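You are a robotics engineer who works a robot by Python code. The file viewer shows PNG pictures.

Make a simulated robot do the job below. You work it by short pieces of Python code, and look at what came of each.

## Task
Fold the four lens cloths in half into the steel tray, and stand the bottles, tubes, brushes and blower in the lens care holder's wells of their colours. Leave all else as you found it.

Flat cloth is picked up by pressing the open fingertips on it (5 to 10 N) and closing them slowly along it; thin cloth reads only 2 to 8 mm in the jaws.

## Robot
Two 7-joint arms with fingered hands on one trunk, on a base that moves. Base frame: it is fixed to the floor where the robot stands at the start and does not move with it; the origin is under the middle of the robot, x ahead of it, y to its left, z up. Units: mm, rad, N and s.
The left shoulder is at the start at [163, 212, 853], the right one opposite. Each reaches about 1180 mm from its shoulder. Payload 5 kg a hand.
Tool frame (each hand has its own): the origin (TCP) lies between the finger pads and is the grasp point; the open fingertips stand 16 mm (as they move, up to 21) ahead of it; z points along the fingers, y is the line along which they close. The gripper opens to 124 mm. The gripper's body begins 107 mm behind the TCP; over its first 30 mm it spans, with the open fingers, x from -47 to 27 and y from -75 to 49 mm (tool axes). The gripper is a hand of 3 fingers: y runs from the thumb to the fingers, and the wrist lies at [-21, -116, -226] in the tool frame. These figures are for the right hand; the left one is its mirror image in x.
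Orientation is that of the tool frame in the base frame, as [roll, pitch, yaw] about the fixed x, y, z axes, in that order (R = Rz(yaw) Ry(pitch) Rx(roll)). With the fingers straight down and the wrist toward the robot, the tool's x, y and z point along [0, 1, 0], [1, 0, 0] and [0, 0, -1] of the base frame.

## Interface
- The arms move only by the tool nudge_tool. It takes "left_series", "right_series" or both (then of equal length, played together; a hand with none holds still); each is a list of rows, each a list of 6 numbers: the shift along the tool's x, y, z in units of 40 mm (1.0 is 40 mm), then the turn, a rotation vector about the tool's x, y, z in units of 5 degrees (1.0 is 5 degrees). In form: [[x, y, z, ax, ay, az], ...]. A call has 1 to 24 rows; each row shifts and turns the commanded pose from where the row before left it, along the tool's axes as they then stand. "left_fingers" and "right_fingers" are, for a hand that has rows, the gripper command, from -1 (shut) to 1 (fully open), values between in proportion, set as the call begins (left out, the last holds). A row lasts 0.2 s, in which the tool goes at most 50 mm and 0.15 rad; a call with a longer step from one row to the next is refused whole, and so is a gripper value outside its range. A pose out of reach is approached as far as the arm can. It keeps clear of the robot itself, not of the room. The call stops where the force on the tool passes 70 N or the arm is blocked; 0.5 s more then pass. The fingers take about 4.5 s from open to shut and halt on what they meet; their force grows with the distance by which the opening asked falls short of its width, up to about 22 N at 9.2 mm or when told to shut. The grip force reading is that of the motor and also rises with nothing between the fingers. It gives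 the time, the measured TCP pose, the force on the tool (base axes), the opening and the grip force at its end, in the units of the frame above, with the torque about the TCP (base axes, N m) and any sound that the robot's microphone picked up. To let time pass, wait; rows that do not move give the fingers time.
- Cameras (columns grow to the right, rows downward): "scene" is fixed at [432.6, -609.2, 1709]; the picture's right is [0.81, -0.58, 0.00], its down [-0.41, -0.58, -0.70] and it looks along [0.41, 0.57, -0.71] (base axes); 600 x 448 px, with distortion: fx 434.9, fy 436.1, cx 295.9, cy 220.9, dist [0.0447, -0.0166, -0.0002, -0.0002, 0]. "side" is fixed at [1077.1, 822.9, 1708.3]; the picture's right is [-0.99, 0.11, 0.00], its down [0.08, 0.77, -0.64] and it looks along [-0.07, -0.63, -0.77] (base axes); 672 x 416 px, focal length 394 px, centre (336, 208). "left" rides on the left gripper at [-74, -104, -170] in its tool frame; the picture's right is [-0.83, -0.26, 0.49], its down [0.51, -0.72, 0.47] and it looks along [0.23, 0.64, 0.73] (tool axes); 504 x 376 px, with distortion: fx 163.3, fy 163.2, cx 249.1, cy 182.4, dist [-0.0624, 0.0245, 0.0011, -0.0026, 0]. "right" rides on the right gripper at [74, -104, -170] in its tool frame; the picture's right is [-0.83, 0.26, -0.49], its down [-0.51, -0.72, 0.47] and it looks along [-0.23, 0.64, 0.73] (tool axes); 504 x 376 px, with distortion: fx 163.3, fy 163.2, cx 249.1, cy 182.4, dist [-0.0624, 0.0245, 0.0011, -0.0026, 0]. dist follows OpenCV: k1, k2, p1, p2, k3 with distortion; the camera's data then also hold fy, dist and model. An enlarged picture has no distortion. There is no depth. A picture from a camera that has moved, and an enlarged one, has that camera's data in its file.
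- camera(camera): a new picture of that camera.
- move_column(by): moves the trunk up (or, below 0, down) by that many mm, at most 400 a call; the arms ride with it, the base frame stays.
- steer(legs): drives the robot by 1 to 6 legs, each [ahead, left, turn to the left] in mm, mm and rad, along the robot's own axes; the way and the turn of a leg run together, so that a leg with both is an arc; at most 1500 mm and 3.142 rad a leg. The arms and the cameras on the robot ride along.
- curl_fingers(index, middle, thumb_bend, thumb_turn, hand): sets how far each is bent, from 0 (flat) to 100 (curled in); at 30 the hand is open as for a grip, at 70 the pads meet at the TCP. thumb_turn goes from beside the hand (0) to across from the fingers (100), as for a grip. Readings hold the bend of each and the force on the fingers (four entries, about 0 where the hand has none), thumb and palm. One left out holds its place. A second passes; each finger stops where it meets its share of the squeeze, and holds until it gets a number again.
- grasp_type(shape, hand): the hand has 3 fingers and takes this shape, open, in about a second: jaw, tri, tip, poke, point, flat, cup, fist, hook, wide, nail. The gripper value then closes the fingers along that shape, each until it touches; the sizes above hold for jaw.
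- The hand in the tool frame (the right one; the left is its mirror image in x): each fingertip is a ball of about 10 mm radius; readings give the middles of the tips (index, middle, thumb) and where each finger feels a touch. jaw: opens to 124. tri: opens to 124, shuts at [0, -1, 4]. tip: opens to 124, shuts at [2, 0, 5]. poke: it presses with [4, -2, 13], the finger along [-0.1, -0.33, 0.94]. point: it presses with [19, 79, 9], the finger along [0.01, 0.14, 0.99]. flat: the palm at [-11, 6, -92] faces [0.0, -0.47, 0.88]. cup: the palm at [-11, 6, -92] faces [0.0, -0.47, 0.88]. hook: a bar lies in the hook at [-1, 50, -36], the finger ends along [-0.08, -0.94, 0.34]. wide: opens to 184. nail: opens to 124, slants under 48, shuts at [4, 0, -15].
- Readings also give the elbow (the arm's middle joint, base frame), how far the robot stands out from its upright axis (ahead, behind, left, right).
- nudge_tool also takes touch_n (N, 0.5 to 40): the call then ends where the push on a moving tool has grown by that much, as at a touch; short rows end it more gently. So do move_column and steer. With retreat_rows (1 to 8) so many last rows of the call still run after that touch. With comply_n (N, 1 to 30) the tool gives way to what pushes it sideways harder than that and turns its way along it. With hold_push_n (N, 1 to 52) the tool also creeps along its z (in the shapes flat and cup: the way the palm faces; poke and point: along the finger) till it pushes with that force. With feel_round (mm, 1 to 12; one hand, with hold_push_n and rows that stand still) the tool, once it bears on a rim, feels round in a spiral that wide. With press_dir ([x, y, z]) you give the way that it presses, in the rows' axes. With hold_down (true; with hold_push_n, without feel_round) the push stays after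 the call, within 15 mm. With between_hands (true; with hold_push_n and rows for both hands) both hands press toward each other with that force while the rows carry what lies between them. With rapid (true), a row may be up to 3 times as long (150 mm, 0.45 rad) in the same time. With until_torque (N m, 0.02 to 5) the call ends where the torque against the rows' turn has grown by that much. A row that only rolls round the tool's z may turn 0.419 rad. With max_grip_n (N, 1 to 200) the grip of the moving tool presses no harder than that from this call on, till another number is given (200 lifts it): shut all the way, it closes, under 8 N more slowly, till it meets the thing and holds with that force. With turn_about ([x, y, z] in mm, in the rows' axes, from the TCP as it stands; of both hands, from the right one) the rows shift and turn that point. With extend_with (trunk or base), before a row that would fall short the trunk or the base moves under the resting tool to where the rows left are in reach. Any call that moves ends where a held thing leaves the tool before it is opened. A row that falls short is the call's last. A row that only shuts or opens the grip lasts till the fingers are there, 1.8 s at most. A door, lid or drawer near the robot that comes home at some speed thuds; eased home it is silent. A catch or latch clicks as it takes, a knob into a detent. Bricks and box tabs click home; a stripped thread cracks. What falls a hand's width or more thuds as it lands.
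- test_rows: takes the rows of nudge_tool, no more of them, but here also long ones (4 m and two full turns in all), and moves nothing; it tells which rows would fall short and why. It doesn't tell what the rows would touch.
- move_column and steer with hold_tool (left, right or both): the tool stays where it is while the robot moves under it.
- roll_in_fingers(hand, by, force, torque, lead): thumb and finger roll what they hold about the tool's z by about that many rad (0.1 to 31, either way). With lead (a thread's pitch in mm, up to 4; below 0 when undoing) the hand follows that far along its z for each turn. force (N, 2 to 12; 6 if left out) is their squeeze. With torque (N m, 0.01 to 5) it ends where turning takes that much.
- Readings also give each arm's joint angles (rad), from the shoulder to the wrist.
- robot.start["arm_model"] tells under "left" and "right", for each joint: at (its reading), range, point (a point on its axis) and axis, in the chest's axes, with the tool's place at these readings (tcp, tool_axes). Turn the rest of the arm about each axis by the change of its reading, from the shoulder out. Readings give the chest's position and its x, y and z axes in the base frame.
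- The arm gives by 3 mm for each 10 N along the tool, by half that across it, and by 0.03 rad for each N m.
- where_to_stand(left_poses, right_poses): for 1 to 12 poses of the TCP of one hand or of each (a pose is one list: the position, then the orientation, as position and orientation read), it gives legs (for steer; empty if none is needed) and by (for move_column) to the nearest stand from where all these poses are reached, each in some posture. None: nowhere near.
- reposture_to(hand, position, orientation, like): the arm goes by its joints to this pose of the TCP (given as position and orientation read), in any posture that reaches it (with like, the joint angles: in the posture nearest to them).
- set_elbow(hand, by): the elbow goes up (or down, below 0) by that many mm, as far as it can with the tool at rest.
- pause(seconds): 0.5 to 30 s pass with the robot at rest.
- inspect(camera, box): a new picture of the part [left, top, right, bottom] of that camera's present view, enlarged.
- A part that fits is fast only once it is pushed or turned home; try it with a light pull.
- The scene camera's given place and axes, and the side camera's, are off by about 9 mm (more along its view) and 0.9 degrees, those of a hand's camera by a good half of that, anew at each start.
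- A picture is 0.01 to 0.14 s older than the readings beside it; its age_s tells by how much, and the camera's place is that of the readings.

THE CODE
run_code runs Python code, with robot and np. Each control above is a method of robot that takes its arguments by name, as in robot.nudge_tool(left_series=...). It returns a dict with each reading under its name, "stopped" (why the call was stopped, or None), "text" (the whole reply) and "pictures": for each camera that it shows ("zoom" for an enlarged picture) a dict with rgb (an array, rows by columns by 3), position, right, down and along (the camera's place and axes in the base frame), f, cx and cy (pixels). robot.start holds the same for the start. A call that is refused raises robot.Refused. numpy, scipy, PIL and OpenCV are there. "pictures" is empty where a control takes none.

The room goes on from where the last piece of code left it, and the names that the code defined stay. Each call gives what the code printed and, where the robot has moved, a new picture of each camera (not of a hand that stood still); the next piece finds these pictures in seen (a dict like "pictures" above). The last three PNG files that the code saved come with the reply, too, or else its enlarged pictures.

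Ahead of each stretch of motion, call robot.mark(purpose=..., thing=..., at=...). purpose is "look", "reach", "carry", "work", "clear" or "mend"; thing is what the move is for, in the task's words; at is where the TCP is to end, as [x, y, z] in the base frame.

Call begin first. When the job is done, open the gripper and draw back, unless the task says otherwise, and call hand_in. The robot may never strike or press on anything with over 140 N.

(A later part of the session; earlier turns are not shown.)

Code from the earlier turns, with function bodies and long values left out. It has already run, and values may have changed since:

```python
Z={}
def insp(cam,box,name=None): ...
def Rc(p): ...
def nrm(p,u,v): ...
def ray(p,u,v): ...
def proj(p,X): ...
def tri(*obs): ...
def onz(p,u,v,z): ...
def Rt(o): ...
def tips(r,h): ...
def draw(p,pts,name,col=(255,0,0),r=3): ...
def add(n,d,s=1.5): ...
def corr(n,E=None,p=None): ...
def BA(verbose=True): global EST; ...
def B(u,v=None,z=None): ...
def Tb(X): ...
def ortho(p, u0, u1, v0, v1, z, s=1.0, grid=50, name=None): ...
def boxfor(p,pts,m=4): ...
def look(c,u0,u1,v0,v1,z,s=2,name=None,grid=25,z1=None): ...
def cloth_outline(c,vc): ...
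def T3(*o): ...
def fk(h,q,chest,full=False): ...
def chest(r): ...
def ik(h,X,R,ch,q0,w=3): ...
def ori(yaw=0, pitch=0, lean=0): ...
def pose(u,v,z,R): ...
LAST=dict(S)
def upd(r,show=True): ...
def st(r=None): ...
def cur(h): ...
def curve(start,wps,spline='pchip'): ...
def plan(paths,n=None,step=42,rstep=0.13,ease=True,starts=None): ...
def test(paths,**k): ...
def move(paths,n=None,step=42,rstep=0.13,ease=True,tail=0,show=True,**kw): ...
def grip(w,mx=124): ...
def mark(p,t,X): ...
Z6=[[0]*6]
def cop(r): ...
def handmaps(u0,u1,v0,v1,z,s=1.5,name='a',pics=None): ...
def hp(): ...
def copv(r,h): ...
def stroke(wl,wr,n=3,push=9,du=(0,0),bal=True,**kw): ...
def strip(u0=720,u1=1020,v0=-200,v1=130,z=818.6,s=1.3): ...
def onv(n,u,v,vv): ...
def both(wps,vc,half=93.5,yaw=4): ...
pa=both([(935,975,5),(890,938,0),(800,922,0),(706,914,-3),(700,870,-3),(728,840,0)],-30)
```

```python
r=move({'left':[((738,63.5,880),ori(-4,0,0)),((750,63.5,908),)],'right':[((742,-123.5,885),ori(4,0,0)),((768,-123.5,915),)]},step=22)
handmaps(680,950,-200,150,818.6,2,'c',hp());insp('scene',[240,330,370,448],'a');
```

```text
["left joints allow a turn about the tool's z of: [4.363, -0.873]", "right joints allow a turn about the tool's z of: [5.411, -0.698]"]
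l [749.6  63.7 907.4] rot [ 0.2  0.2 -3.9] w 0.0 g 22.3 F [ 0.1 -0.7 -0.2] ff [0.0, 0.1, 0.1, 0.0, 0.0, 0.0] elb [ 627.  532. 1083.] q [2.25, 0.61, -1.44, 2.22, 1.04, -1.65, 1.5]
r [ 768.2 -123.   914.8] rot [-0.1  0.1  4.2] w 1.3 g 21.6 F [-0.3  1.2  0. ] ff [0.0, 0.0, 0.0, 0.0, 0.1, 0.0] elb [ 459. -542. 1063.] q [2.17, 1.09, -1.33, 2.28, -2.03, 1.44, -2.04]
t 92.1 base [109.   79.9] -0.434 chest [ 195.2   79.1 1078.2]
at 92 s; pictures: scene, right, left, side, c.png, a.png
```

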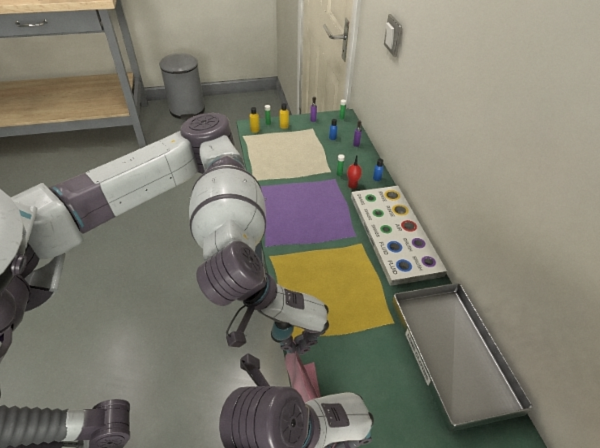

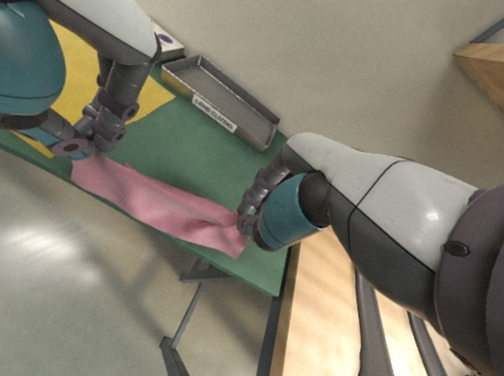

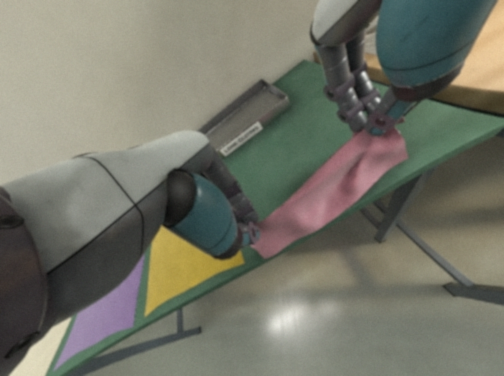

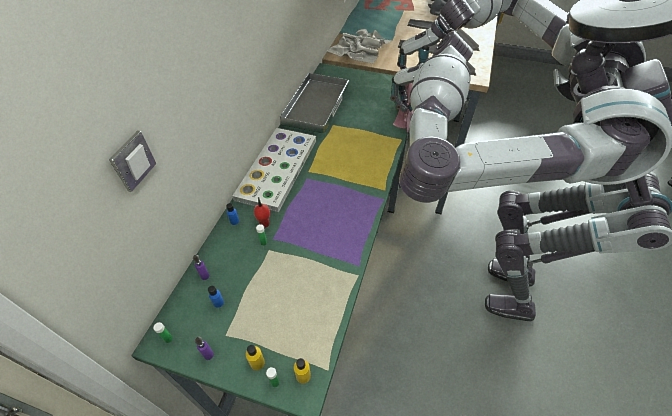

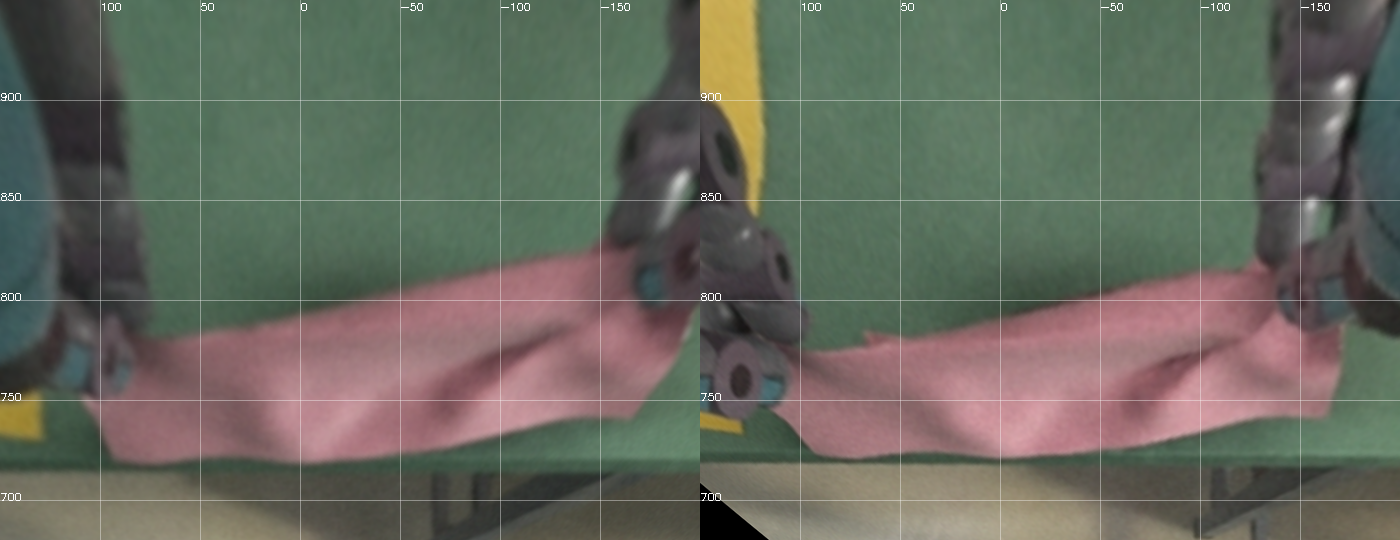

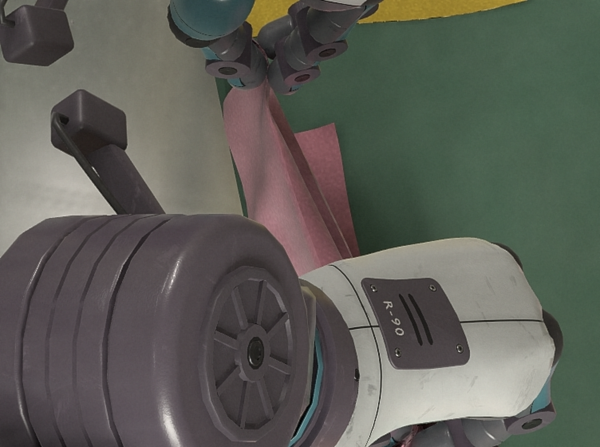

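```python
r=move({'left':[((744,63.5,880),),((740,63.5,846),)],'right':[((755,-123.5,885),),((742,-123.5,848),)]},step=18)
handmaps(680,950,-200,150,818.6,2,'c',hp());insp('scene',[240,330,370,448],'a');insp('left',[240,100,470,280],'b');
```

```text
["left joints allow a turn about the tool's z of: [4.363, -1.396]", "right joints allow a turn about the tool's z of: [5.236, -0.698]"]
l [741.   62.9 846.7] rot [ 0.1 -0.3 -3.9] w 0.0 g 22.7 F [ 0.2 -0.1  0.5] ff [0.0, 0.0, 0.1, 0.0, 0.1, 0.0] elb [ 625.  535. 1050.] q [2.18, 0.61, -1.51, 2.26, 0.92, -1.62, 1.55]
r [ 742.1 -124.1  847.6] rot [-0.1  0.1  4.2] w 1.3 g 22.3 F [-0.2  0.4  0.4] ff [0.0, 0.1, 0.0, 0.0, 0.0, 0.0] elb [ 441. -553. 1037.] q [2.07, 1.13, -1.38, 2.36, -2.17, 1.39, -1.97]
t 93.8 base [109.   79.9] -0.434 chest [ 195.2   79.  1077.8]
at 94 s; pictures: scene, right, left, side, c.png, a.png, b.png
```

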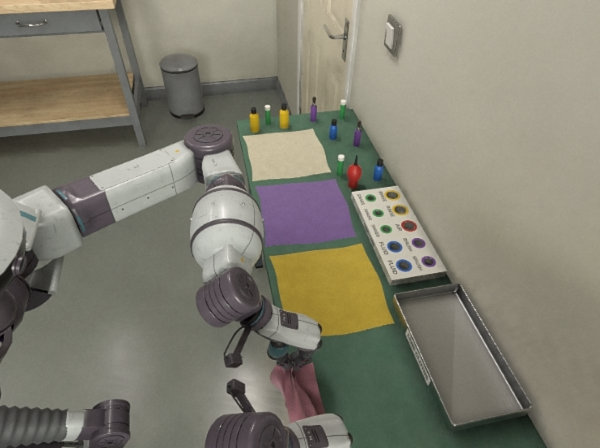

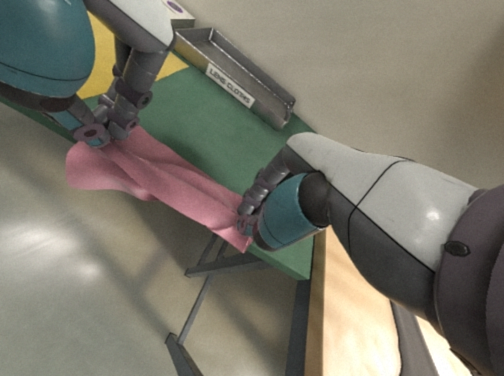

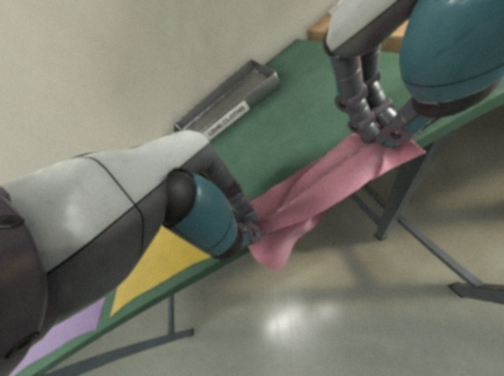

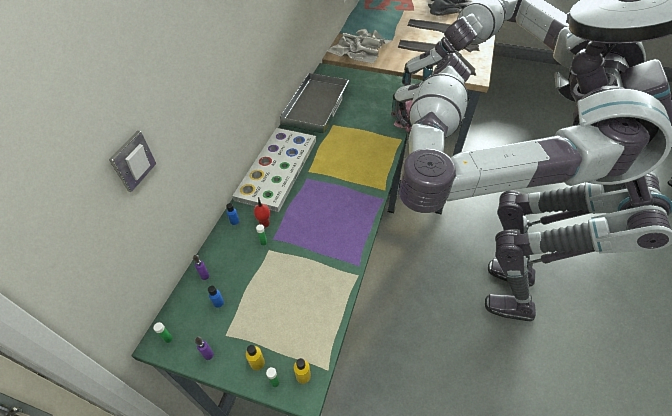

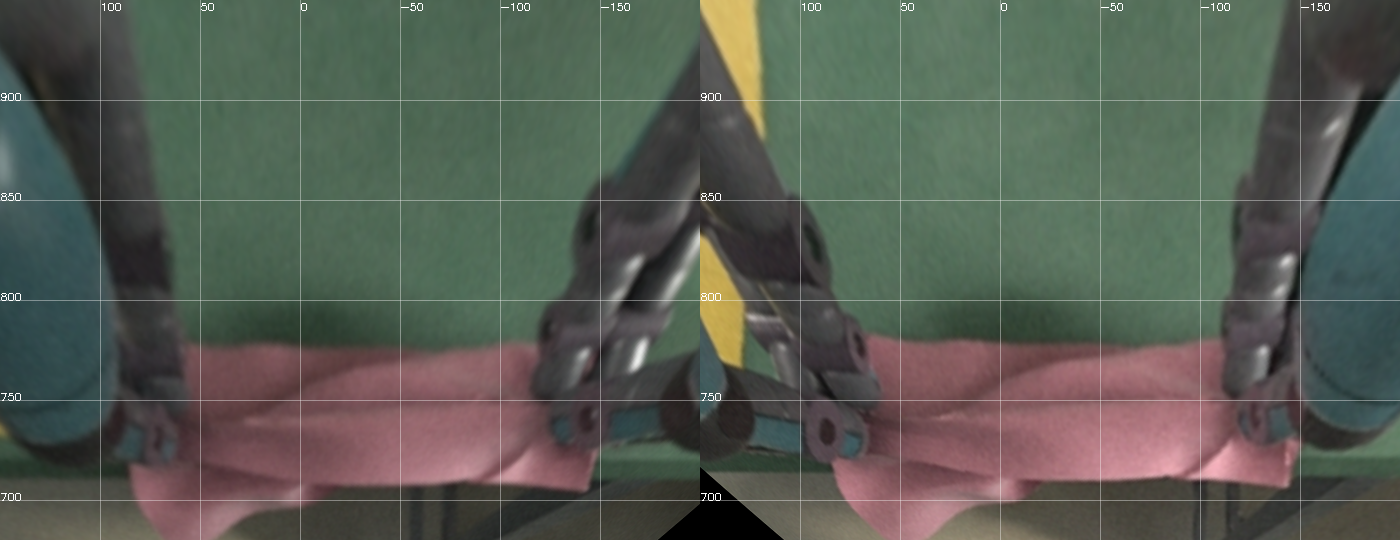

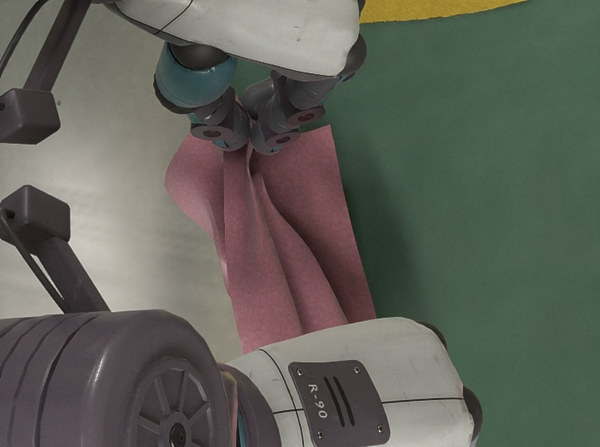

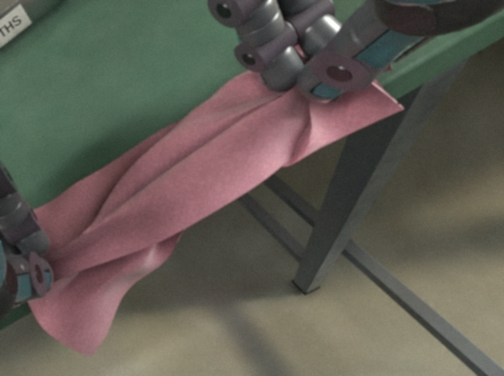

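```python
r=upd(robot.nudge_tool(right_series=Z6*4,right_fingers=grip(24)),False)
r=move({'right':[((748,-123,875),),((775,-123,885),)]},step=20)
handmaps(680,950,-200,150,818.6,2,'c',hp());insp('right',[80,110,290,300],'a');insp('left',[240,100,470,280],'b');
```

```text
["right joints allow a turn about the tool's z of: [5.411, -0.698]"]
l [741.1  63.2 846.4] rot [ 0.1 -0.2 -3.9] w 0.0 g 22.4 F [0.3 0.1 0.4] ff [0.0, 0.0, 0.0, 0.0, 0.0, 0.0] elb [ 625.  535. 1050.] q [2.18, 0.61, -1.51, 2.26, 0.92, -1.62, 1.55]
r [ 774.7 -122.7  884.8] rot [-0.1  0.2  4.2] w 23.8 g 0.1 F [ 0.2 -0.   0.4] ff [0.0, 0.1, 0.0, 0.0, 0.1, 0.0] elb [ 460. -542. 1051.] q [2.13, 1.09, -1.35, 2.27, -2.09, 1.41, -2.03]
t 97.1 base [109.   79.9] -0.434 chest [ 195.3   79.  1077.9]
at 100 s; pictures: scene, right, side, c.png, a.png, b.png
```

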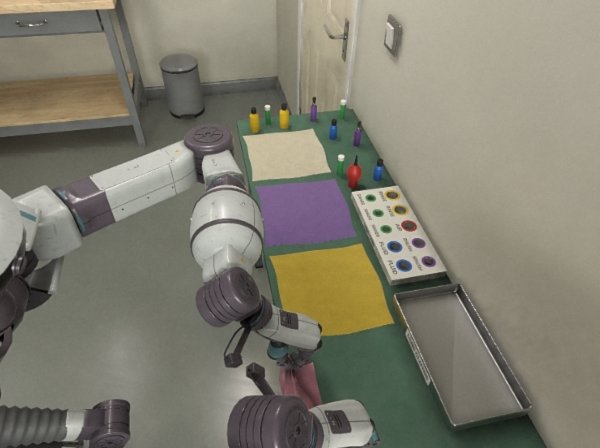

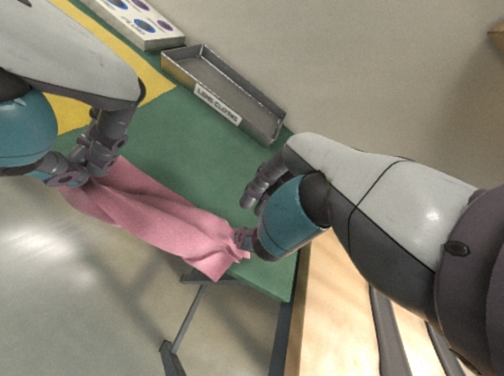

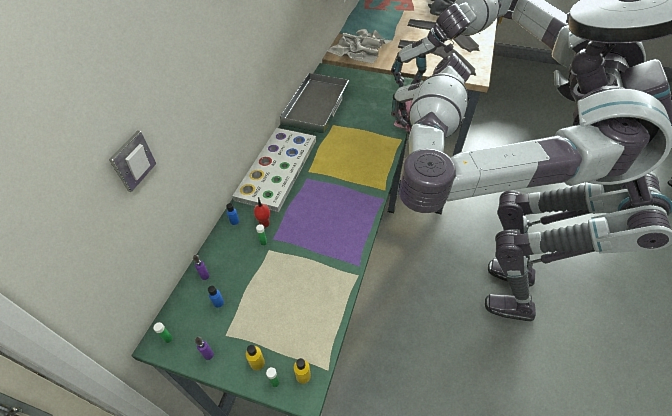

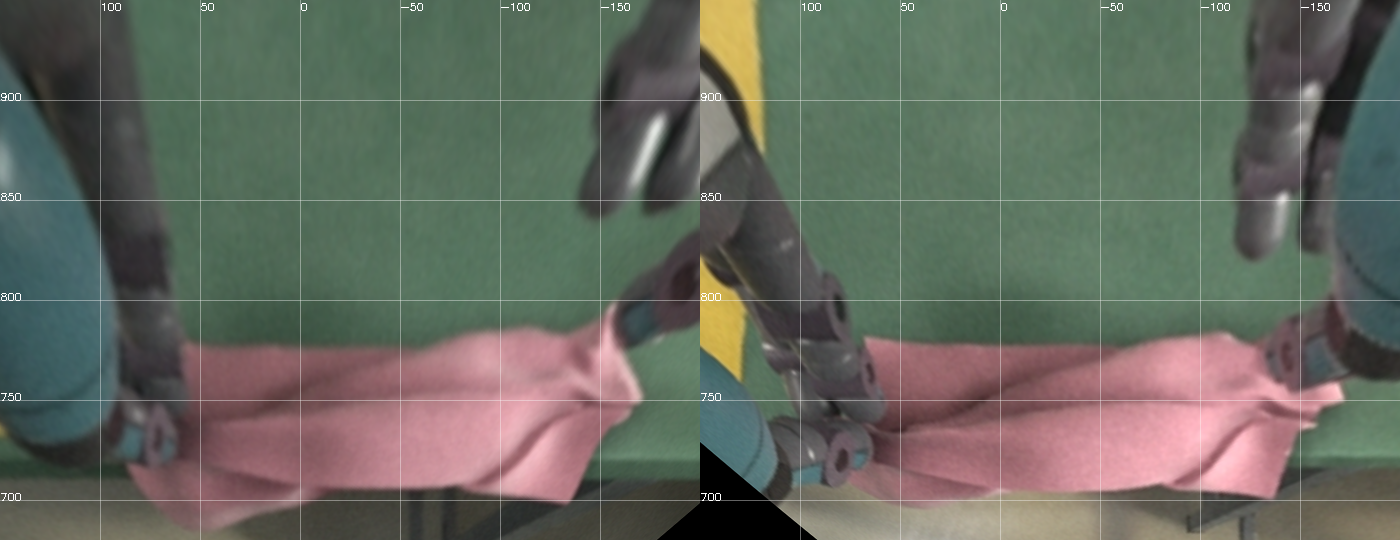

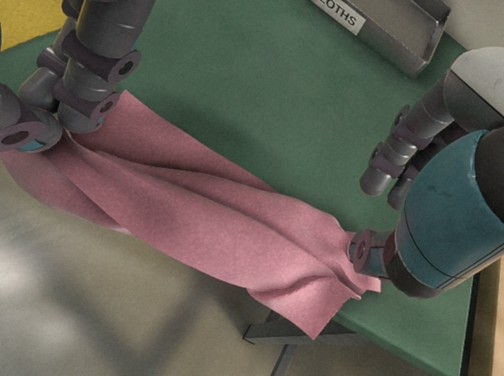

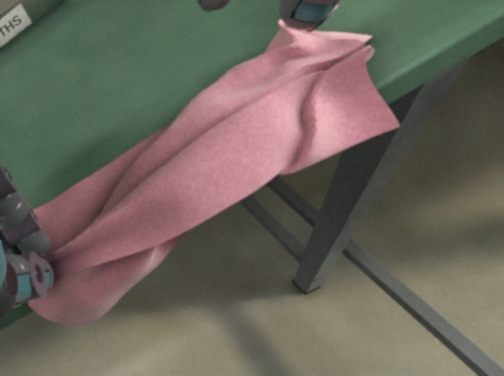

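```python
r=move({'right':[((725,-126,880),ori(8,0,0)),((708,-128,862),ori(10,0,0)),((708,-128,842),)]},step=25,show=False)
r=upd(robot.nudge_tool(right_series=Z6*5,hold_push_n=2.5));cop(r)
r=upd(robot.nudge_tool(left_series=Z6*4,left_fingers=grip(24)),False)
pa={'left':[((741,63,885),ori(-12,0,0)),((760,50,890),ori(-50,0,0)),((772,22,872),ori(-88,0,6))]}
test(pa)
r=move(pa,left_fingers=grip(40))
print(Tb(tips(r,'left')))
handmaps(680,950,-200,150,818.6,2,'c',hp());insp('right',[60,80,290,280],'a');insp('scene',[240,330,370,448],'b');
```

```text
["right joints allow a turn about the tool's z of: [0.873, -0.698]"]
l [740.8  63.2 846.5] rot [ 0.1 -0.2 -3.9] w 0.0 g 21.9 F [0.  0.1 0. ] ff [0.0, 0.1, 0.0, 0.0, 0.0, 0.0] elb [ 625.  535. 1051.] q [2.17, 0.61, -1.51, 2.26, 0.91, -1.62, 1.55]
r [ 708.1 -128.   841.7] rot [-0.  -0.4  9.6] w 23.2 g 0.1 F [-0.6  0.1  1.8] ff [0.1, 0.1, 0.0, 0.0, 0.1, 0.0] elb [ 408. -569. 1039.] q [2.05, 1.21, -1.38, 2.43, -2.16, 1.31, -2.04]
t 107.1 base [109.   79.9] -0.434 chest [ 195.    79.1 1078.8]
code17:5: RuntimeWarning: divide by zero encountered in scalar divide
  print(h,'F',F,'cop u,v',(-(M[1]+15*F[0])/F[2]).round(1),((M[0]-15*F[1])/F[2]).round(1),r.get(h+'_touch'),r[h+'_fingertips'])
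left F [0.  0.1 0. ] cop u,v -inf -inf None [[-5.3, -0.4, 3.5], [15.2, -2.9, 1.8], [0.9, -19.6, 2.2]]
right F [-0.6  0.1  1.8] cop u,v 39.3 -9.2 None [[7.7, 23.1, 5.1], [-14.7, 20.7, 5.4], [-0.6, -22.9, 3.5]]
13 rows: every row is in reach
left fingertips at the last pose, as now bent (base frame): [[695.0, -318.0, 866.0], [718.0, -328.0, 868.0], [721.0, -279.0, 868.0]]
["left joints allow a turn about the tool's z of: [2.967, -2.967]"]
l [771.7  22.3 871.5] rot [  5.7  -0.2 -88.5] w 36.9 g 0.0 F [0.3 0.  0.3] ff [0.0, 0.0, 0.0, 0.0, 0.0, 0.0] elb [ 615.  551. 1039.] q [2.14, 0.65, -1.4, 1.95, 1.64, -1.05, -0.3]
r [ 708.6 -128.3  841.2] rot [-0.  -0.4  9.6] w 23.6 g 0.0 F [-0.8 -0.   1.9] ff [0.1, 0.0, 0.0, 0.0, 0.0, 0.0] elb [ 409. -569. 1037.] q [2.05, 1.21, -1.38, 2.43, -2.16, 1.32, -2.04]
t 112.4 base [109.   79.9] -0.434 chest [ 195.4   79.1 1077.1]
[[764.2  -7.2 866.1]
 [789.2  -7.5 867.9]
 [771.7  53.1 867.2]]
at 113 s; pictures: scene, right, left, side, c.png, a.png, b.png
```

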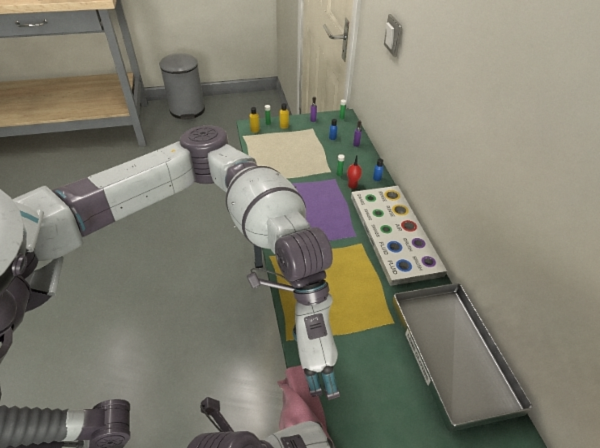

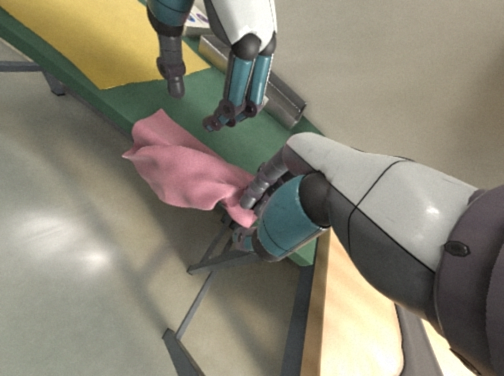

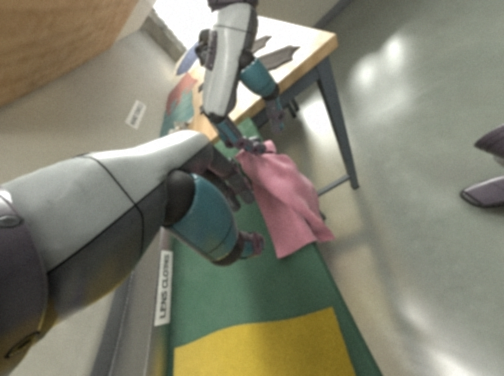

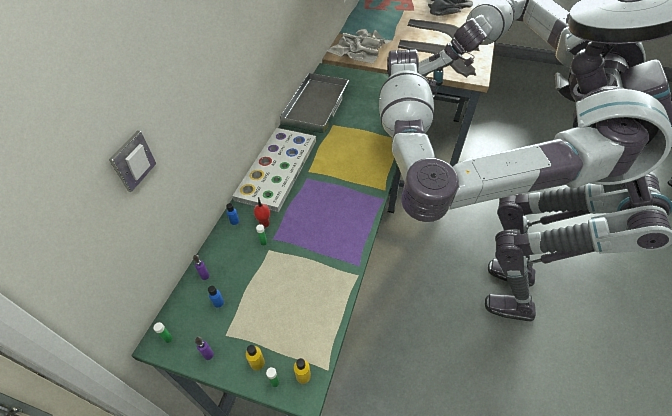

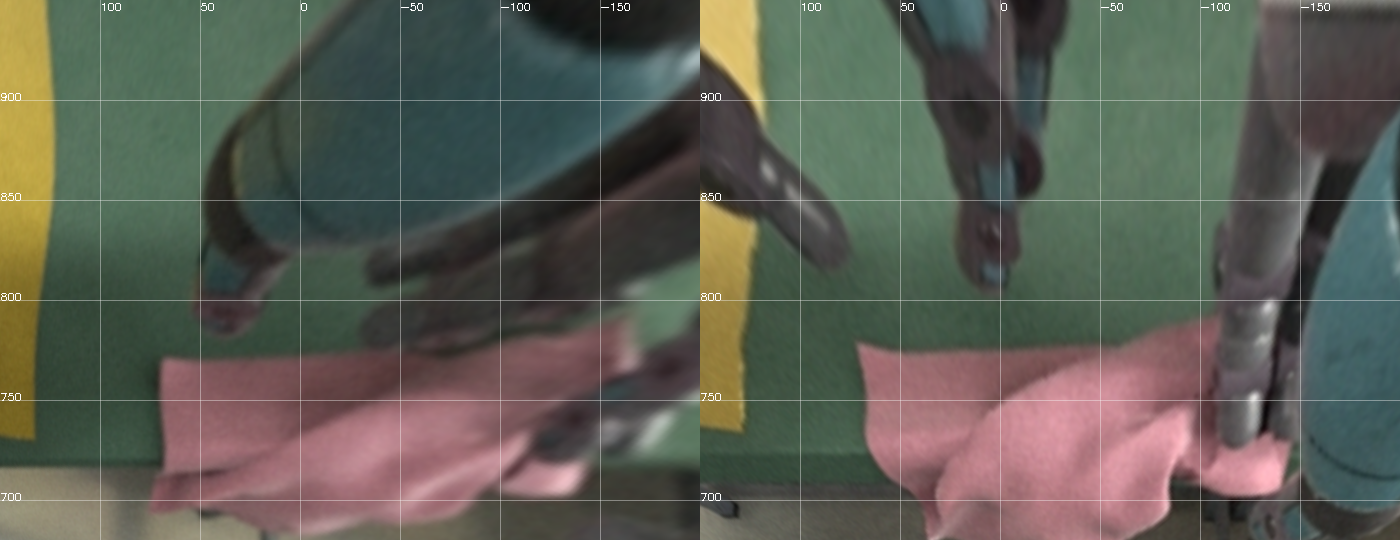

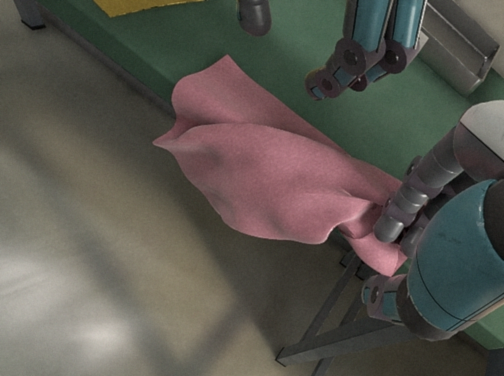

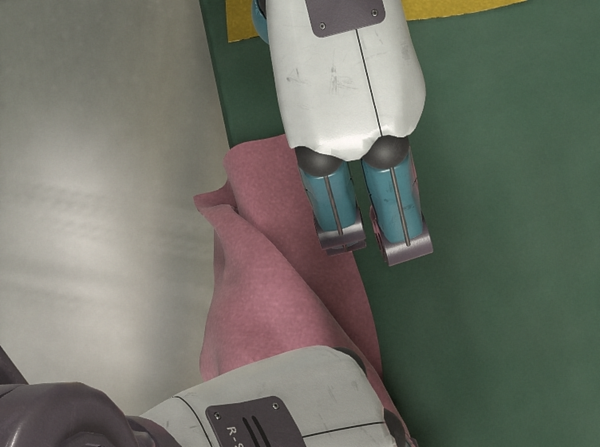

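```python
r=move({'left':[((765,27,838),ori(-88,1.2,10))]},n=3,show=False)
r=upd(robot.nudge_tool(left_series=Z6*5,hold_push_n=6),False);print(cur('left')[0],Tb(r['left_wrist_force']),Tb(r['left_torque'])*1000,r.get('left_touch'))
z=cur('left')[0][2]
r=move({'left':[((870,30,z),)]},step=14,hold_push_n=6)
handmaps(680,1000,-200,150,818.6,2,'c',hp());insp('right',[60,60,290,280],'a');insp('left',[200,120,360,300],'b');
```

```text
[765.4  26.5 834.8] [-0.3  0.4  5.7] [139.8  31.    0. ] [[-14.5, 30.7, 16.0], None, [-4.5, -34.9, 15.7]]
["left joints allow a turn about the tool's z of: [2.618, -3.142]"]
l [870.1  29.9 834.6] rot [  9.8  -1.2 -87.9] w 40.3 g 0.1 F [-2.6 -0.2  4. ] ff [2.4, 0.0, 0.0, 0.1, 1.3, 0.0] elb [ 625.  529. 1007.] q [2.06, 0.6, -1.38, 1.73, 1.61, -1.03, -0.5]
r [ 707.7 -128.3  841.5] rot [ 0.  -0.5  9.6] w 23.0 g 0.1 F [-0.3 -0.   1.6] ff [0.0, 0.0, 0.1, 0.0, 0.0, 0.1] elb [ 408. -569. 1037.] q [2.05, 1.21, -1.38, 2.44, -2.16, 1.32, -2.04]
t 117.4 base [109.   79.9] -0.434 chest [ 194.8   79.1 1077.2]
at 118 s; pictures: scene, left, side, c.png, a.png, b.png
```

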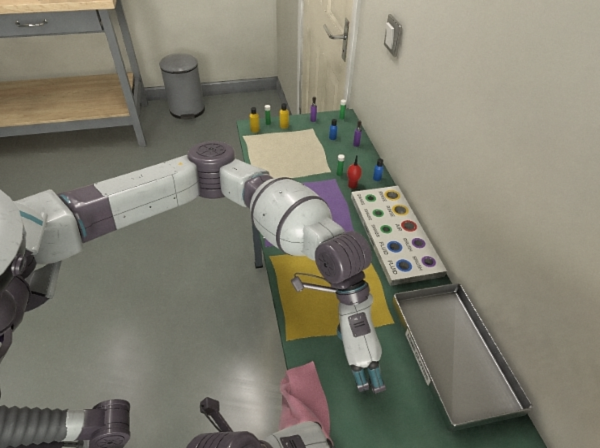

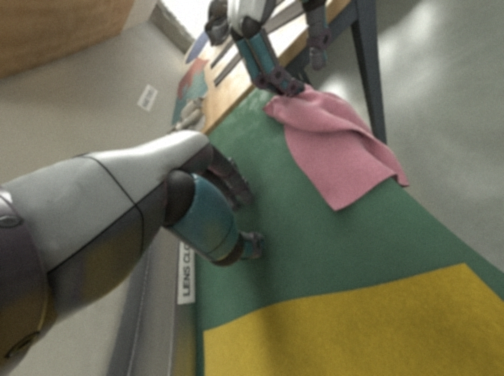

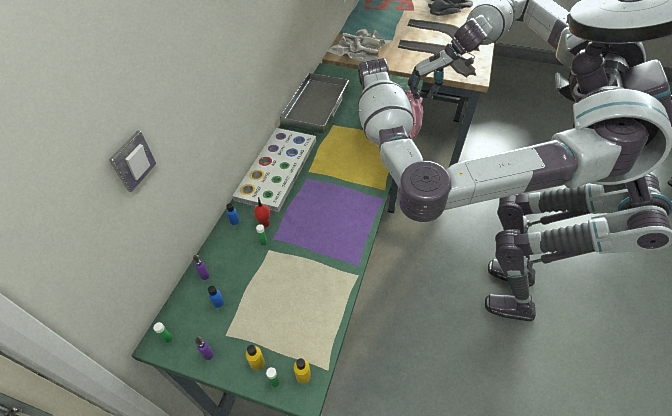

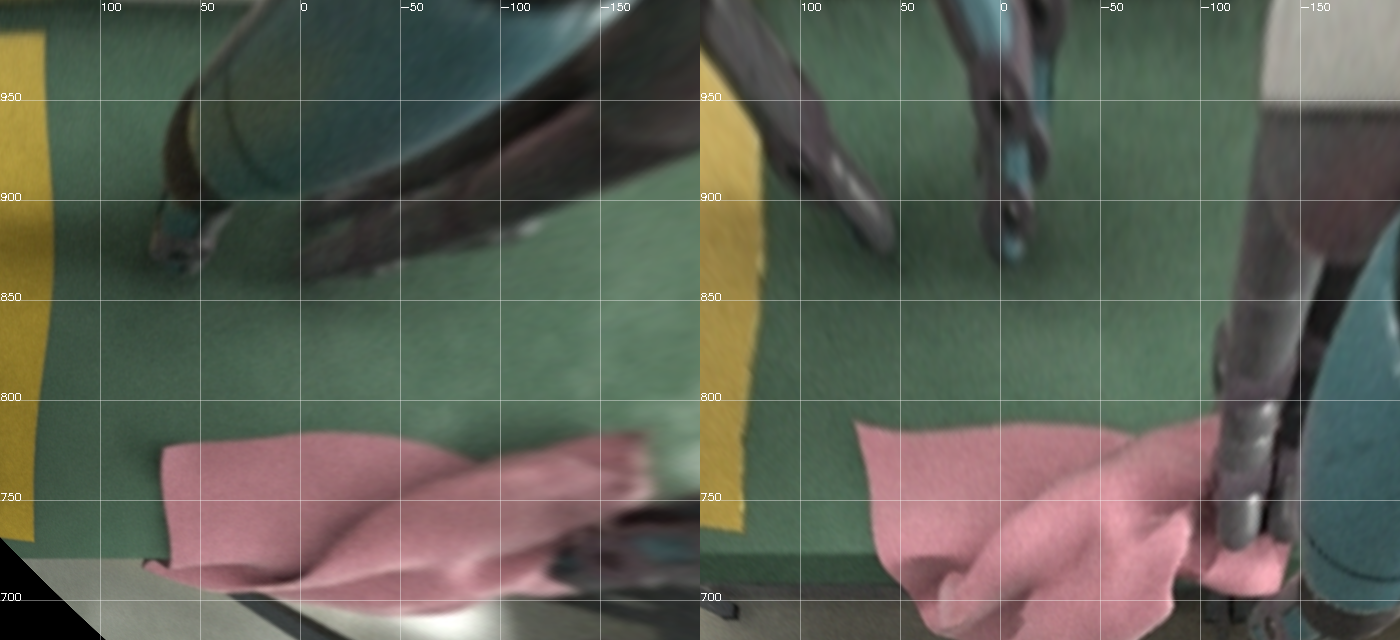

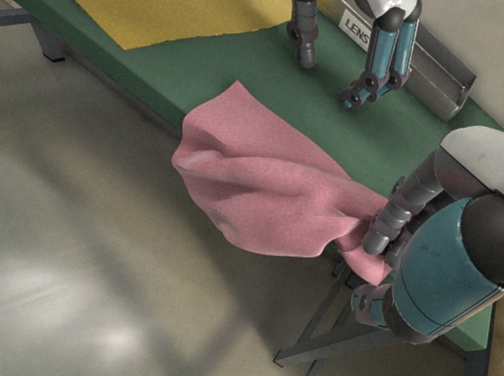

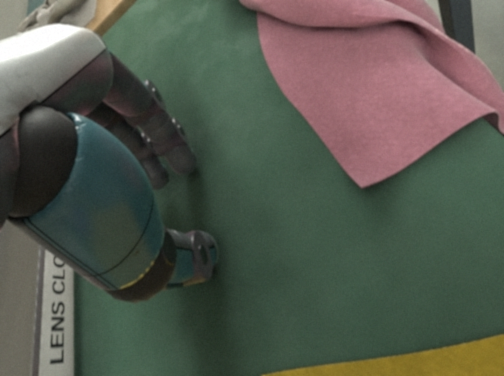

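```python
insp('right',[190,170,280,260],'r8');insp('left',[240,40,360,150],'l8');insp('scene',[250,350,350,448],'s8');print(Tb(tips(LAST,'right')))
```

```text
[[ 729.2 -116.8  836.6]
 [ 730.8 -140.9  836.9]
 [ 685.2 -132.7  837.8]]
at 118 s; pictures: r8.png, l8.png, s8.png
```

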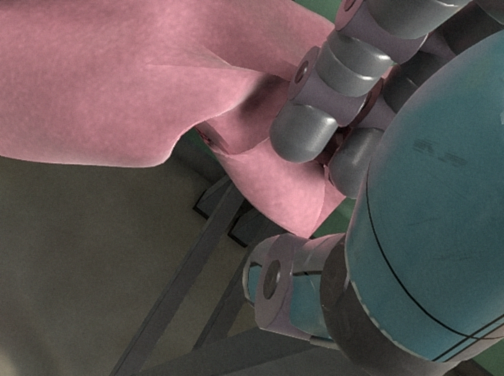

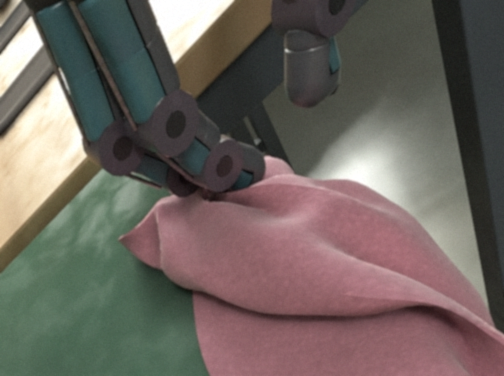

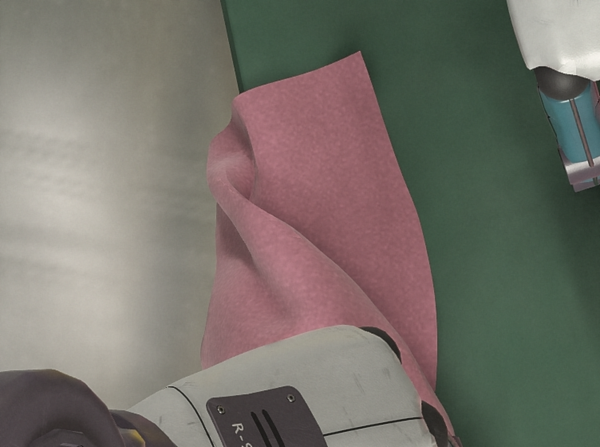

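```python
print(T3(('s8',360,51),('l8',0,0)) if 0 else '')
r=move({'left':[((850,31,858),ori(-88,1,6)),((785,34,866),ori(-89,0.5,0)),((762,35,856),),((762,35,837),)]},step=25,left_fingers=grip(60),show=False)
r=upd(robot.nudge_tool(left_series=Z6*5,hold_push_n=7),False);print(cur('left')[0],Tb(r['left_wrist_force']),Tb(r['left_torque'])*1000,r.get('left_touch'),Tb(tips(r,'left')))
handmaps(680,900,-150,150,818.6,2,'c',hp());insp('right',[60,60,220,200],'a');
```

```text
[762.3  34.8 833.3] [0.7 0.9 6. ] [145.5  66.6  20. ] [[-14.0, 42.1, 15.7], None, [-4.9, -47.4, 15.8]] [[754.2  -4.7 828.1]
 [779.1  -3.8 829.6]
 [760.7  76.1 830.6]]
at 121 s; pictures: scene, left, side, c.png, a.png
```

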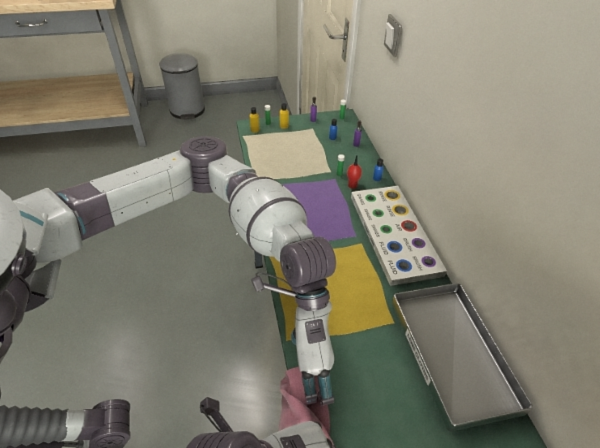

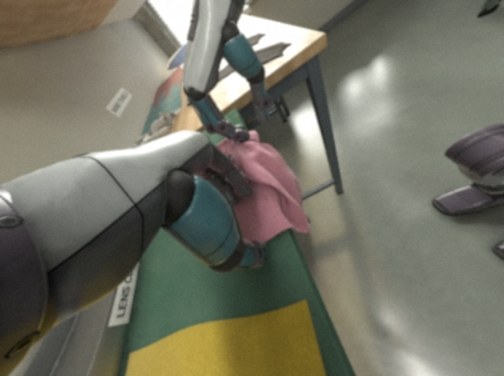

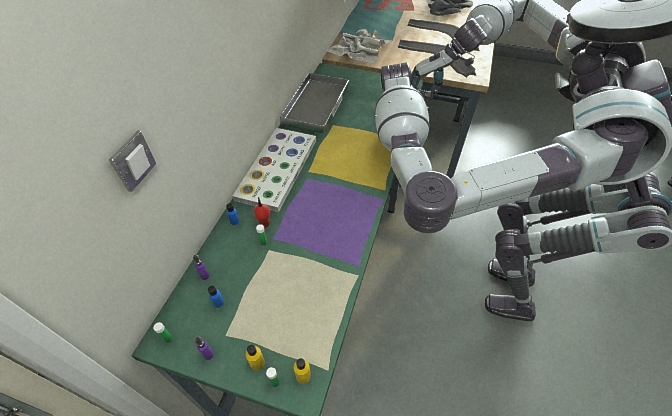

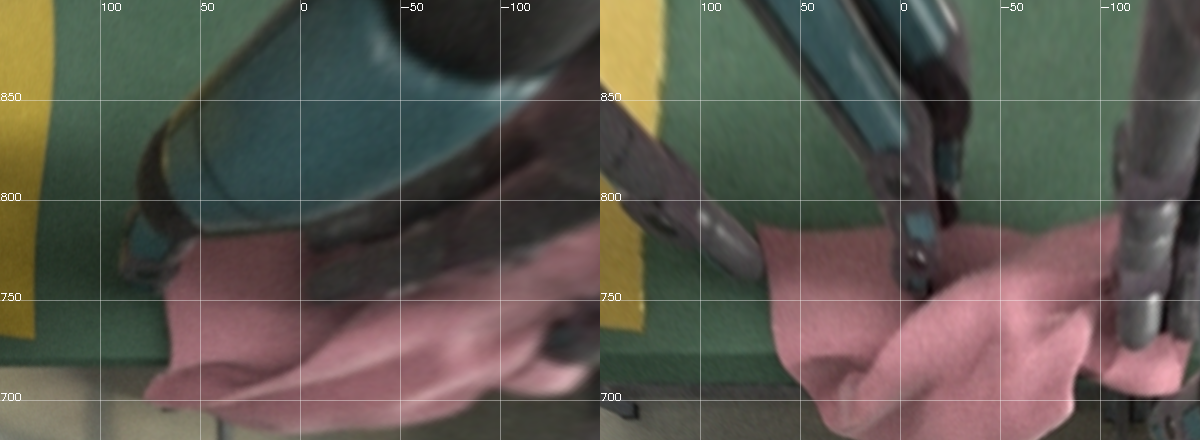

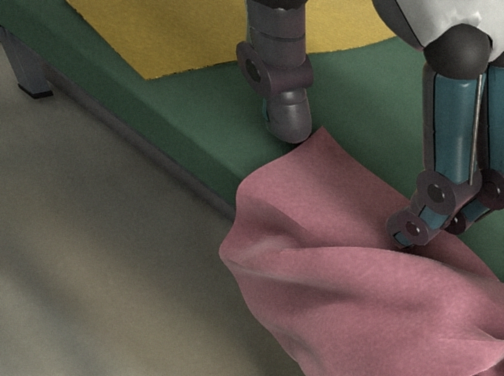

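```python
rows=[[0,2.6/40,0,0,0,0]]*11+Z6*4
r=upd(robot.nudge_tool(left_series=rows,hold_push_n=6,left_fingers=-1));print(r['left_fingertips'])
insp('right',[60,60,220,200],'a');insp('left',[190,170,310,280],'b');
```

```text
["left joints allow a turn about the tool's z of: [2.793, -2.967]"]
l [763.    7.  834.8] rot [  0.4  -0.1 -88.7] w 0.0 g 21.7 F [0.1 2.1 5.1] ff [0.0, 0.0, 0.0, 0.1, 2.9, 0.1] elb [ 622.  533. 1004.] q [2.05, 0.61, -1.38, 1.91, 1.65, -1.08, -0.3]
r [ 707.9 -128.2  841.4] rot [-0.  -0.4  9.6] w 23.8 g 0.0 F [-0.4  0.1  1.8] ff [0.0, 0.1, 0.0, 0.0, 0.0, 0.0] elb [ 408. -569. 1037.] q [2.05, 1.21, -1.38, 2.43, -2.16, 1.32, -2.04]
t 124.7 base [109.   79.9] -0.434 chest [ 195.    79.4 1077.2]
[[-9.8, 3.6, 5.4], [14.8, 1.4, 4.6], [0.3, -14.2, 5.3]]
at 126 s; pictures: scene, left, side, a.png, b.png
```

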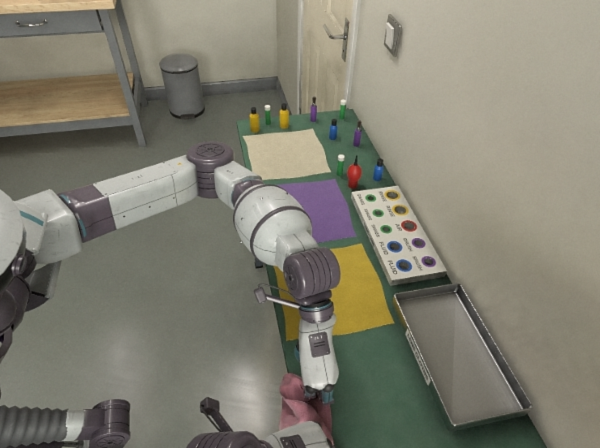

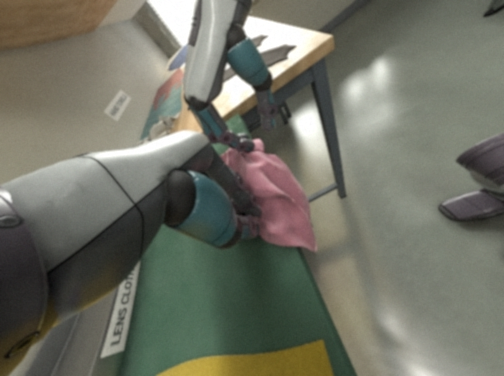

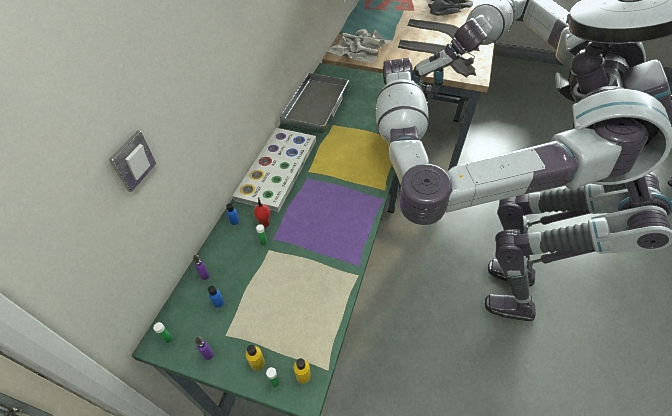

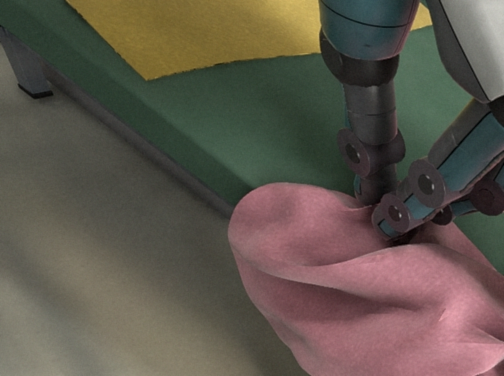

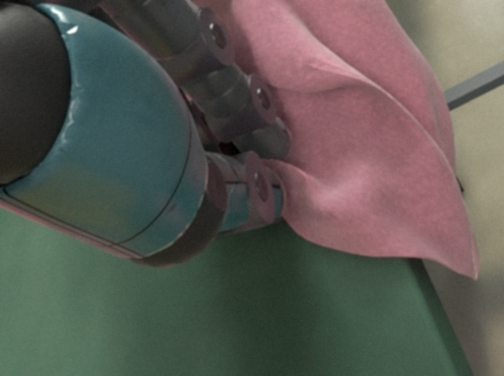

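```python
r=move({'left':[((772,9,858),),((795,14,880),)]},n=7);print(r['left_fingertips'])
insp('right',[60,40,260,220],'a');insp('left',[190,150,330,280],'b');
```

```text
["left joints allow a turn about the tool's z of: [2.793, -3.142]"]
l [794.6  13.1 877.5] rot [  0.3  -0.4 -88.7] w 0.0 g 21.7 F [-0.   0.1 -0.2] ff [0.1, 0.1, 0.0, 0.0, 0.0, 0.0] elb [ 628.  526. 1020.] q [2.09, 0.59, -1.32, 1.82, 1.72, -1.14, -0.36]
r [ 708.1 -128.2  841.3] rot [-0.  -0.4  9.6] w 23.8 g 0.0 F [-0.5 -0.   2.1] ff [0.1, 0.1, 0.0, 0.1, 0.1, 0.0] elb [ 408. -569. 1037.] q [2.05, 1.21, -1.38, 2.44, -2.16, 1.32, -2.04]
t 127.3 base [109.   79.9] -0.434 chest [ 195.4   79.1 1077.2]
[[-11.4, 3.4, 5.4], [15.3, 0.3, 3.9], [0.5, -12.6, 3.7]]
at 128 s; pictures: scene, left, side, a.png, b.png
```

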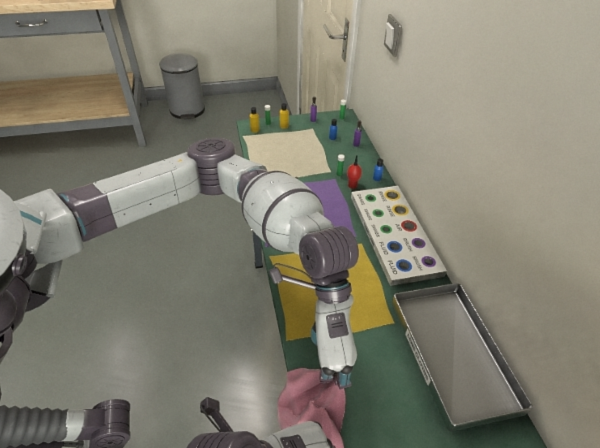

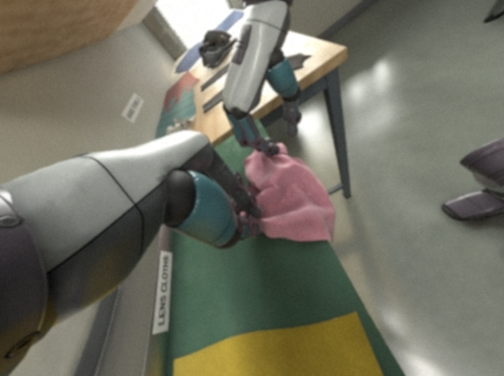

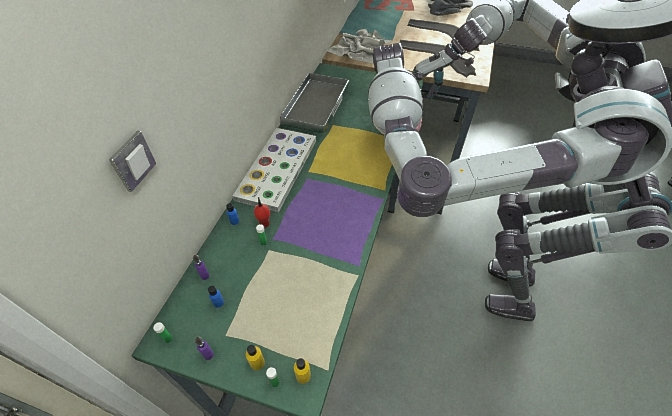

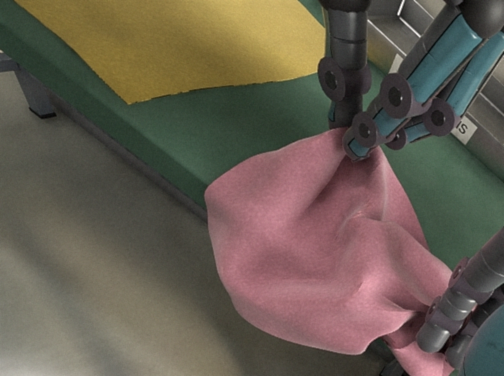

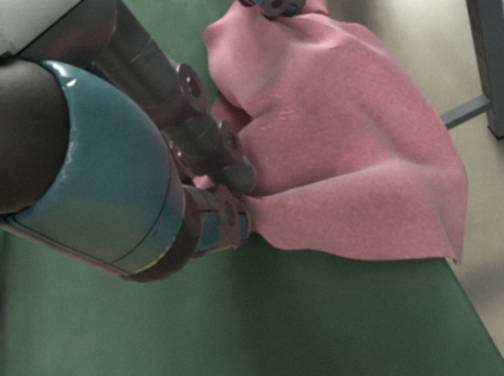

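```python
r=move({'left':[((850,30,885),ori(-75,0,0)),((905,50,875),ori(-60,0,0))]},step=20)
handmaps(680,1000,-200,150,818.6,2,'c',hp());insp('right',[60,40,290,260],'a');insp('scene',[250,330,420,448],'b');
```

```text
["left joints allow a turn about the tool's z of: [2.793, -3.316]"]
l [905.4  50.7 875.6] rot [  0.   0. -60.] w 0.0 g 21.9 F [-0.7  0.1  0.1] ff [0.1, 0.0, 0.1, 0.0, 0.0, 0.0] elb [ 627.  530. 1037.] q [2.13, 0.6, -1.38, 1.68, 1.5, -1.08, 0.03]
r [ 708.5 -128.1  840.6] rot [ 0.  -0.3  9.6] w 23.2 g 0.0 F [-0.2 -0.2  0.5] ff [0.0, 0.1, 0.0, 0.1, 0.0, 0.0] elb [ 408. -569. 1038.] q [2.05, 1.21, -1.38, 2.43, -2.16, 1.31, -2.04]
t 129.6 base [109.   79.9] -0.434 chest [ 195.3   78.9 1078. ]
at 130 s; pictures: scene, left, side, c.png, a.png, b.png
```

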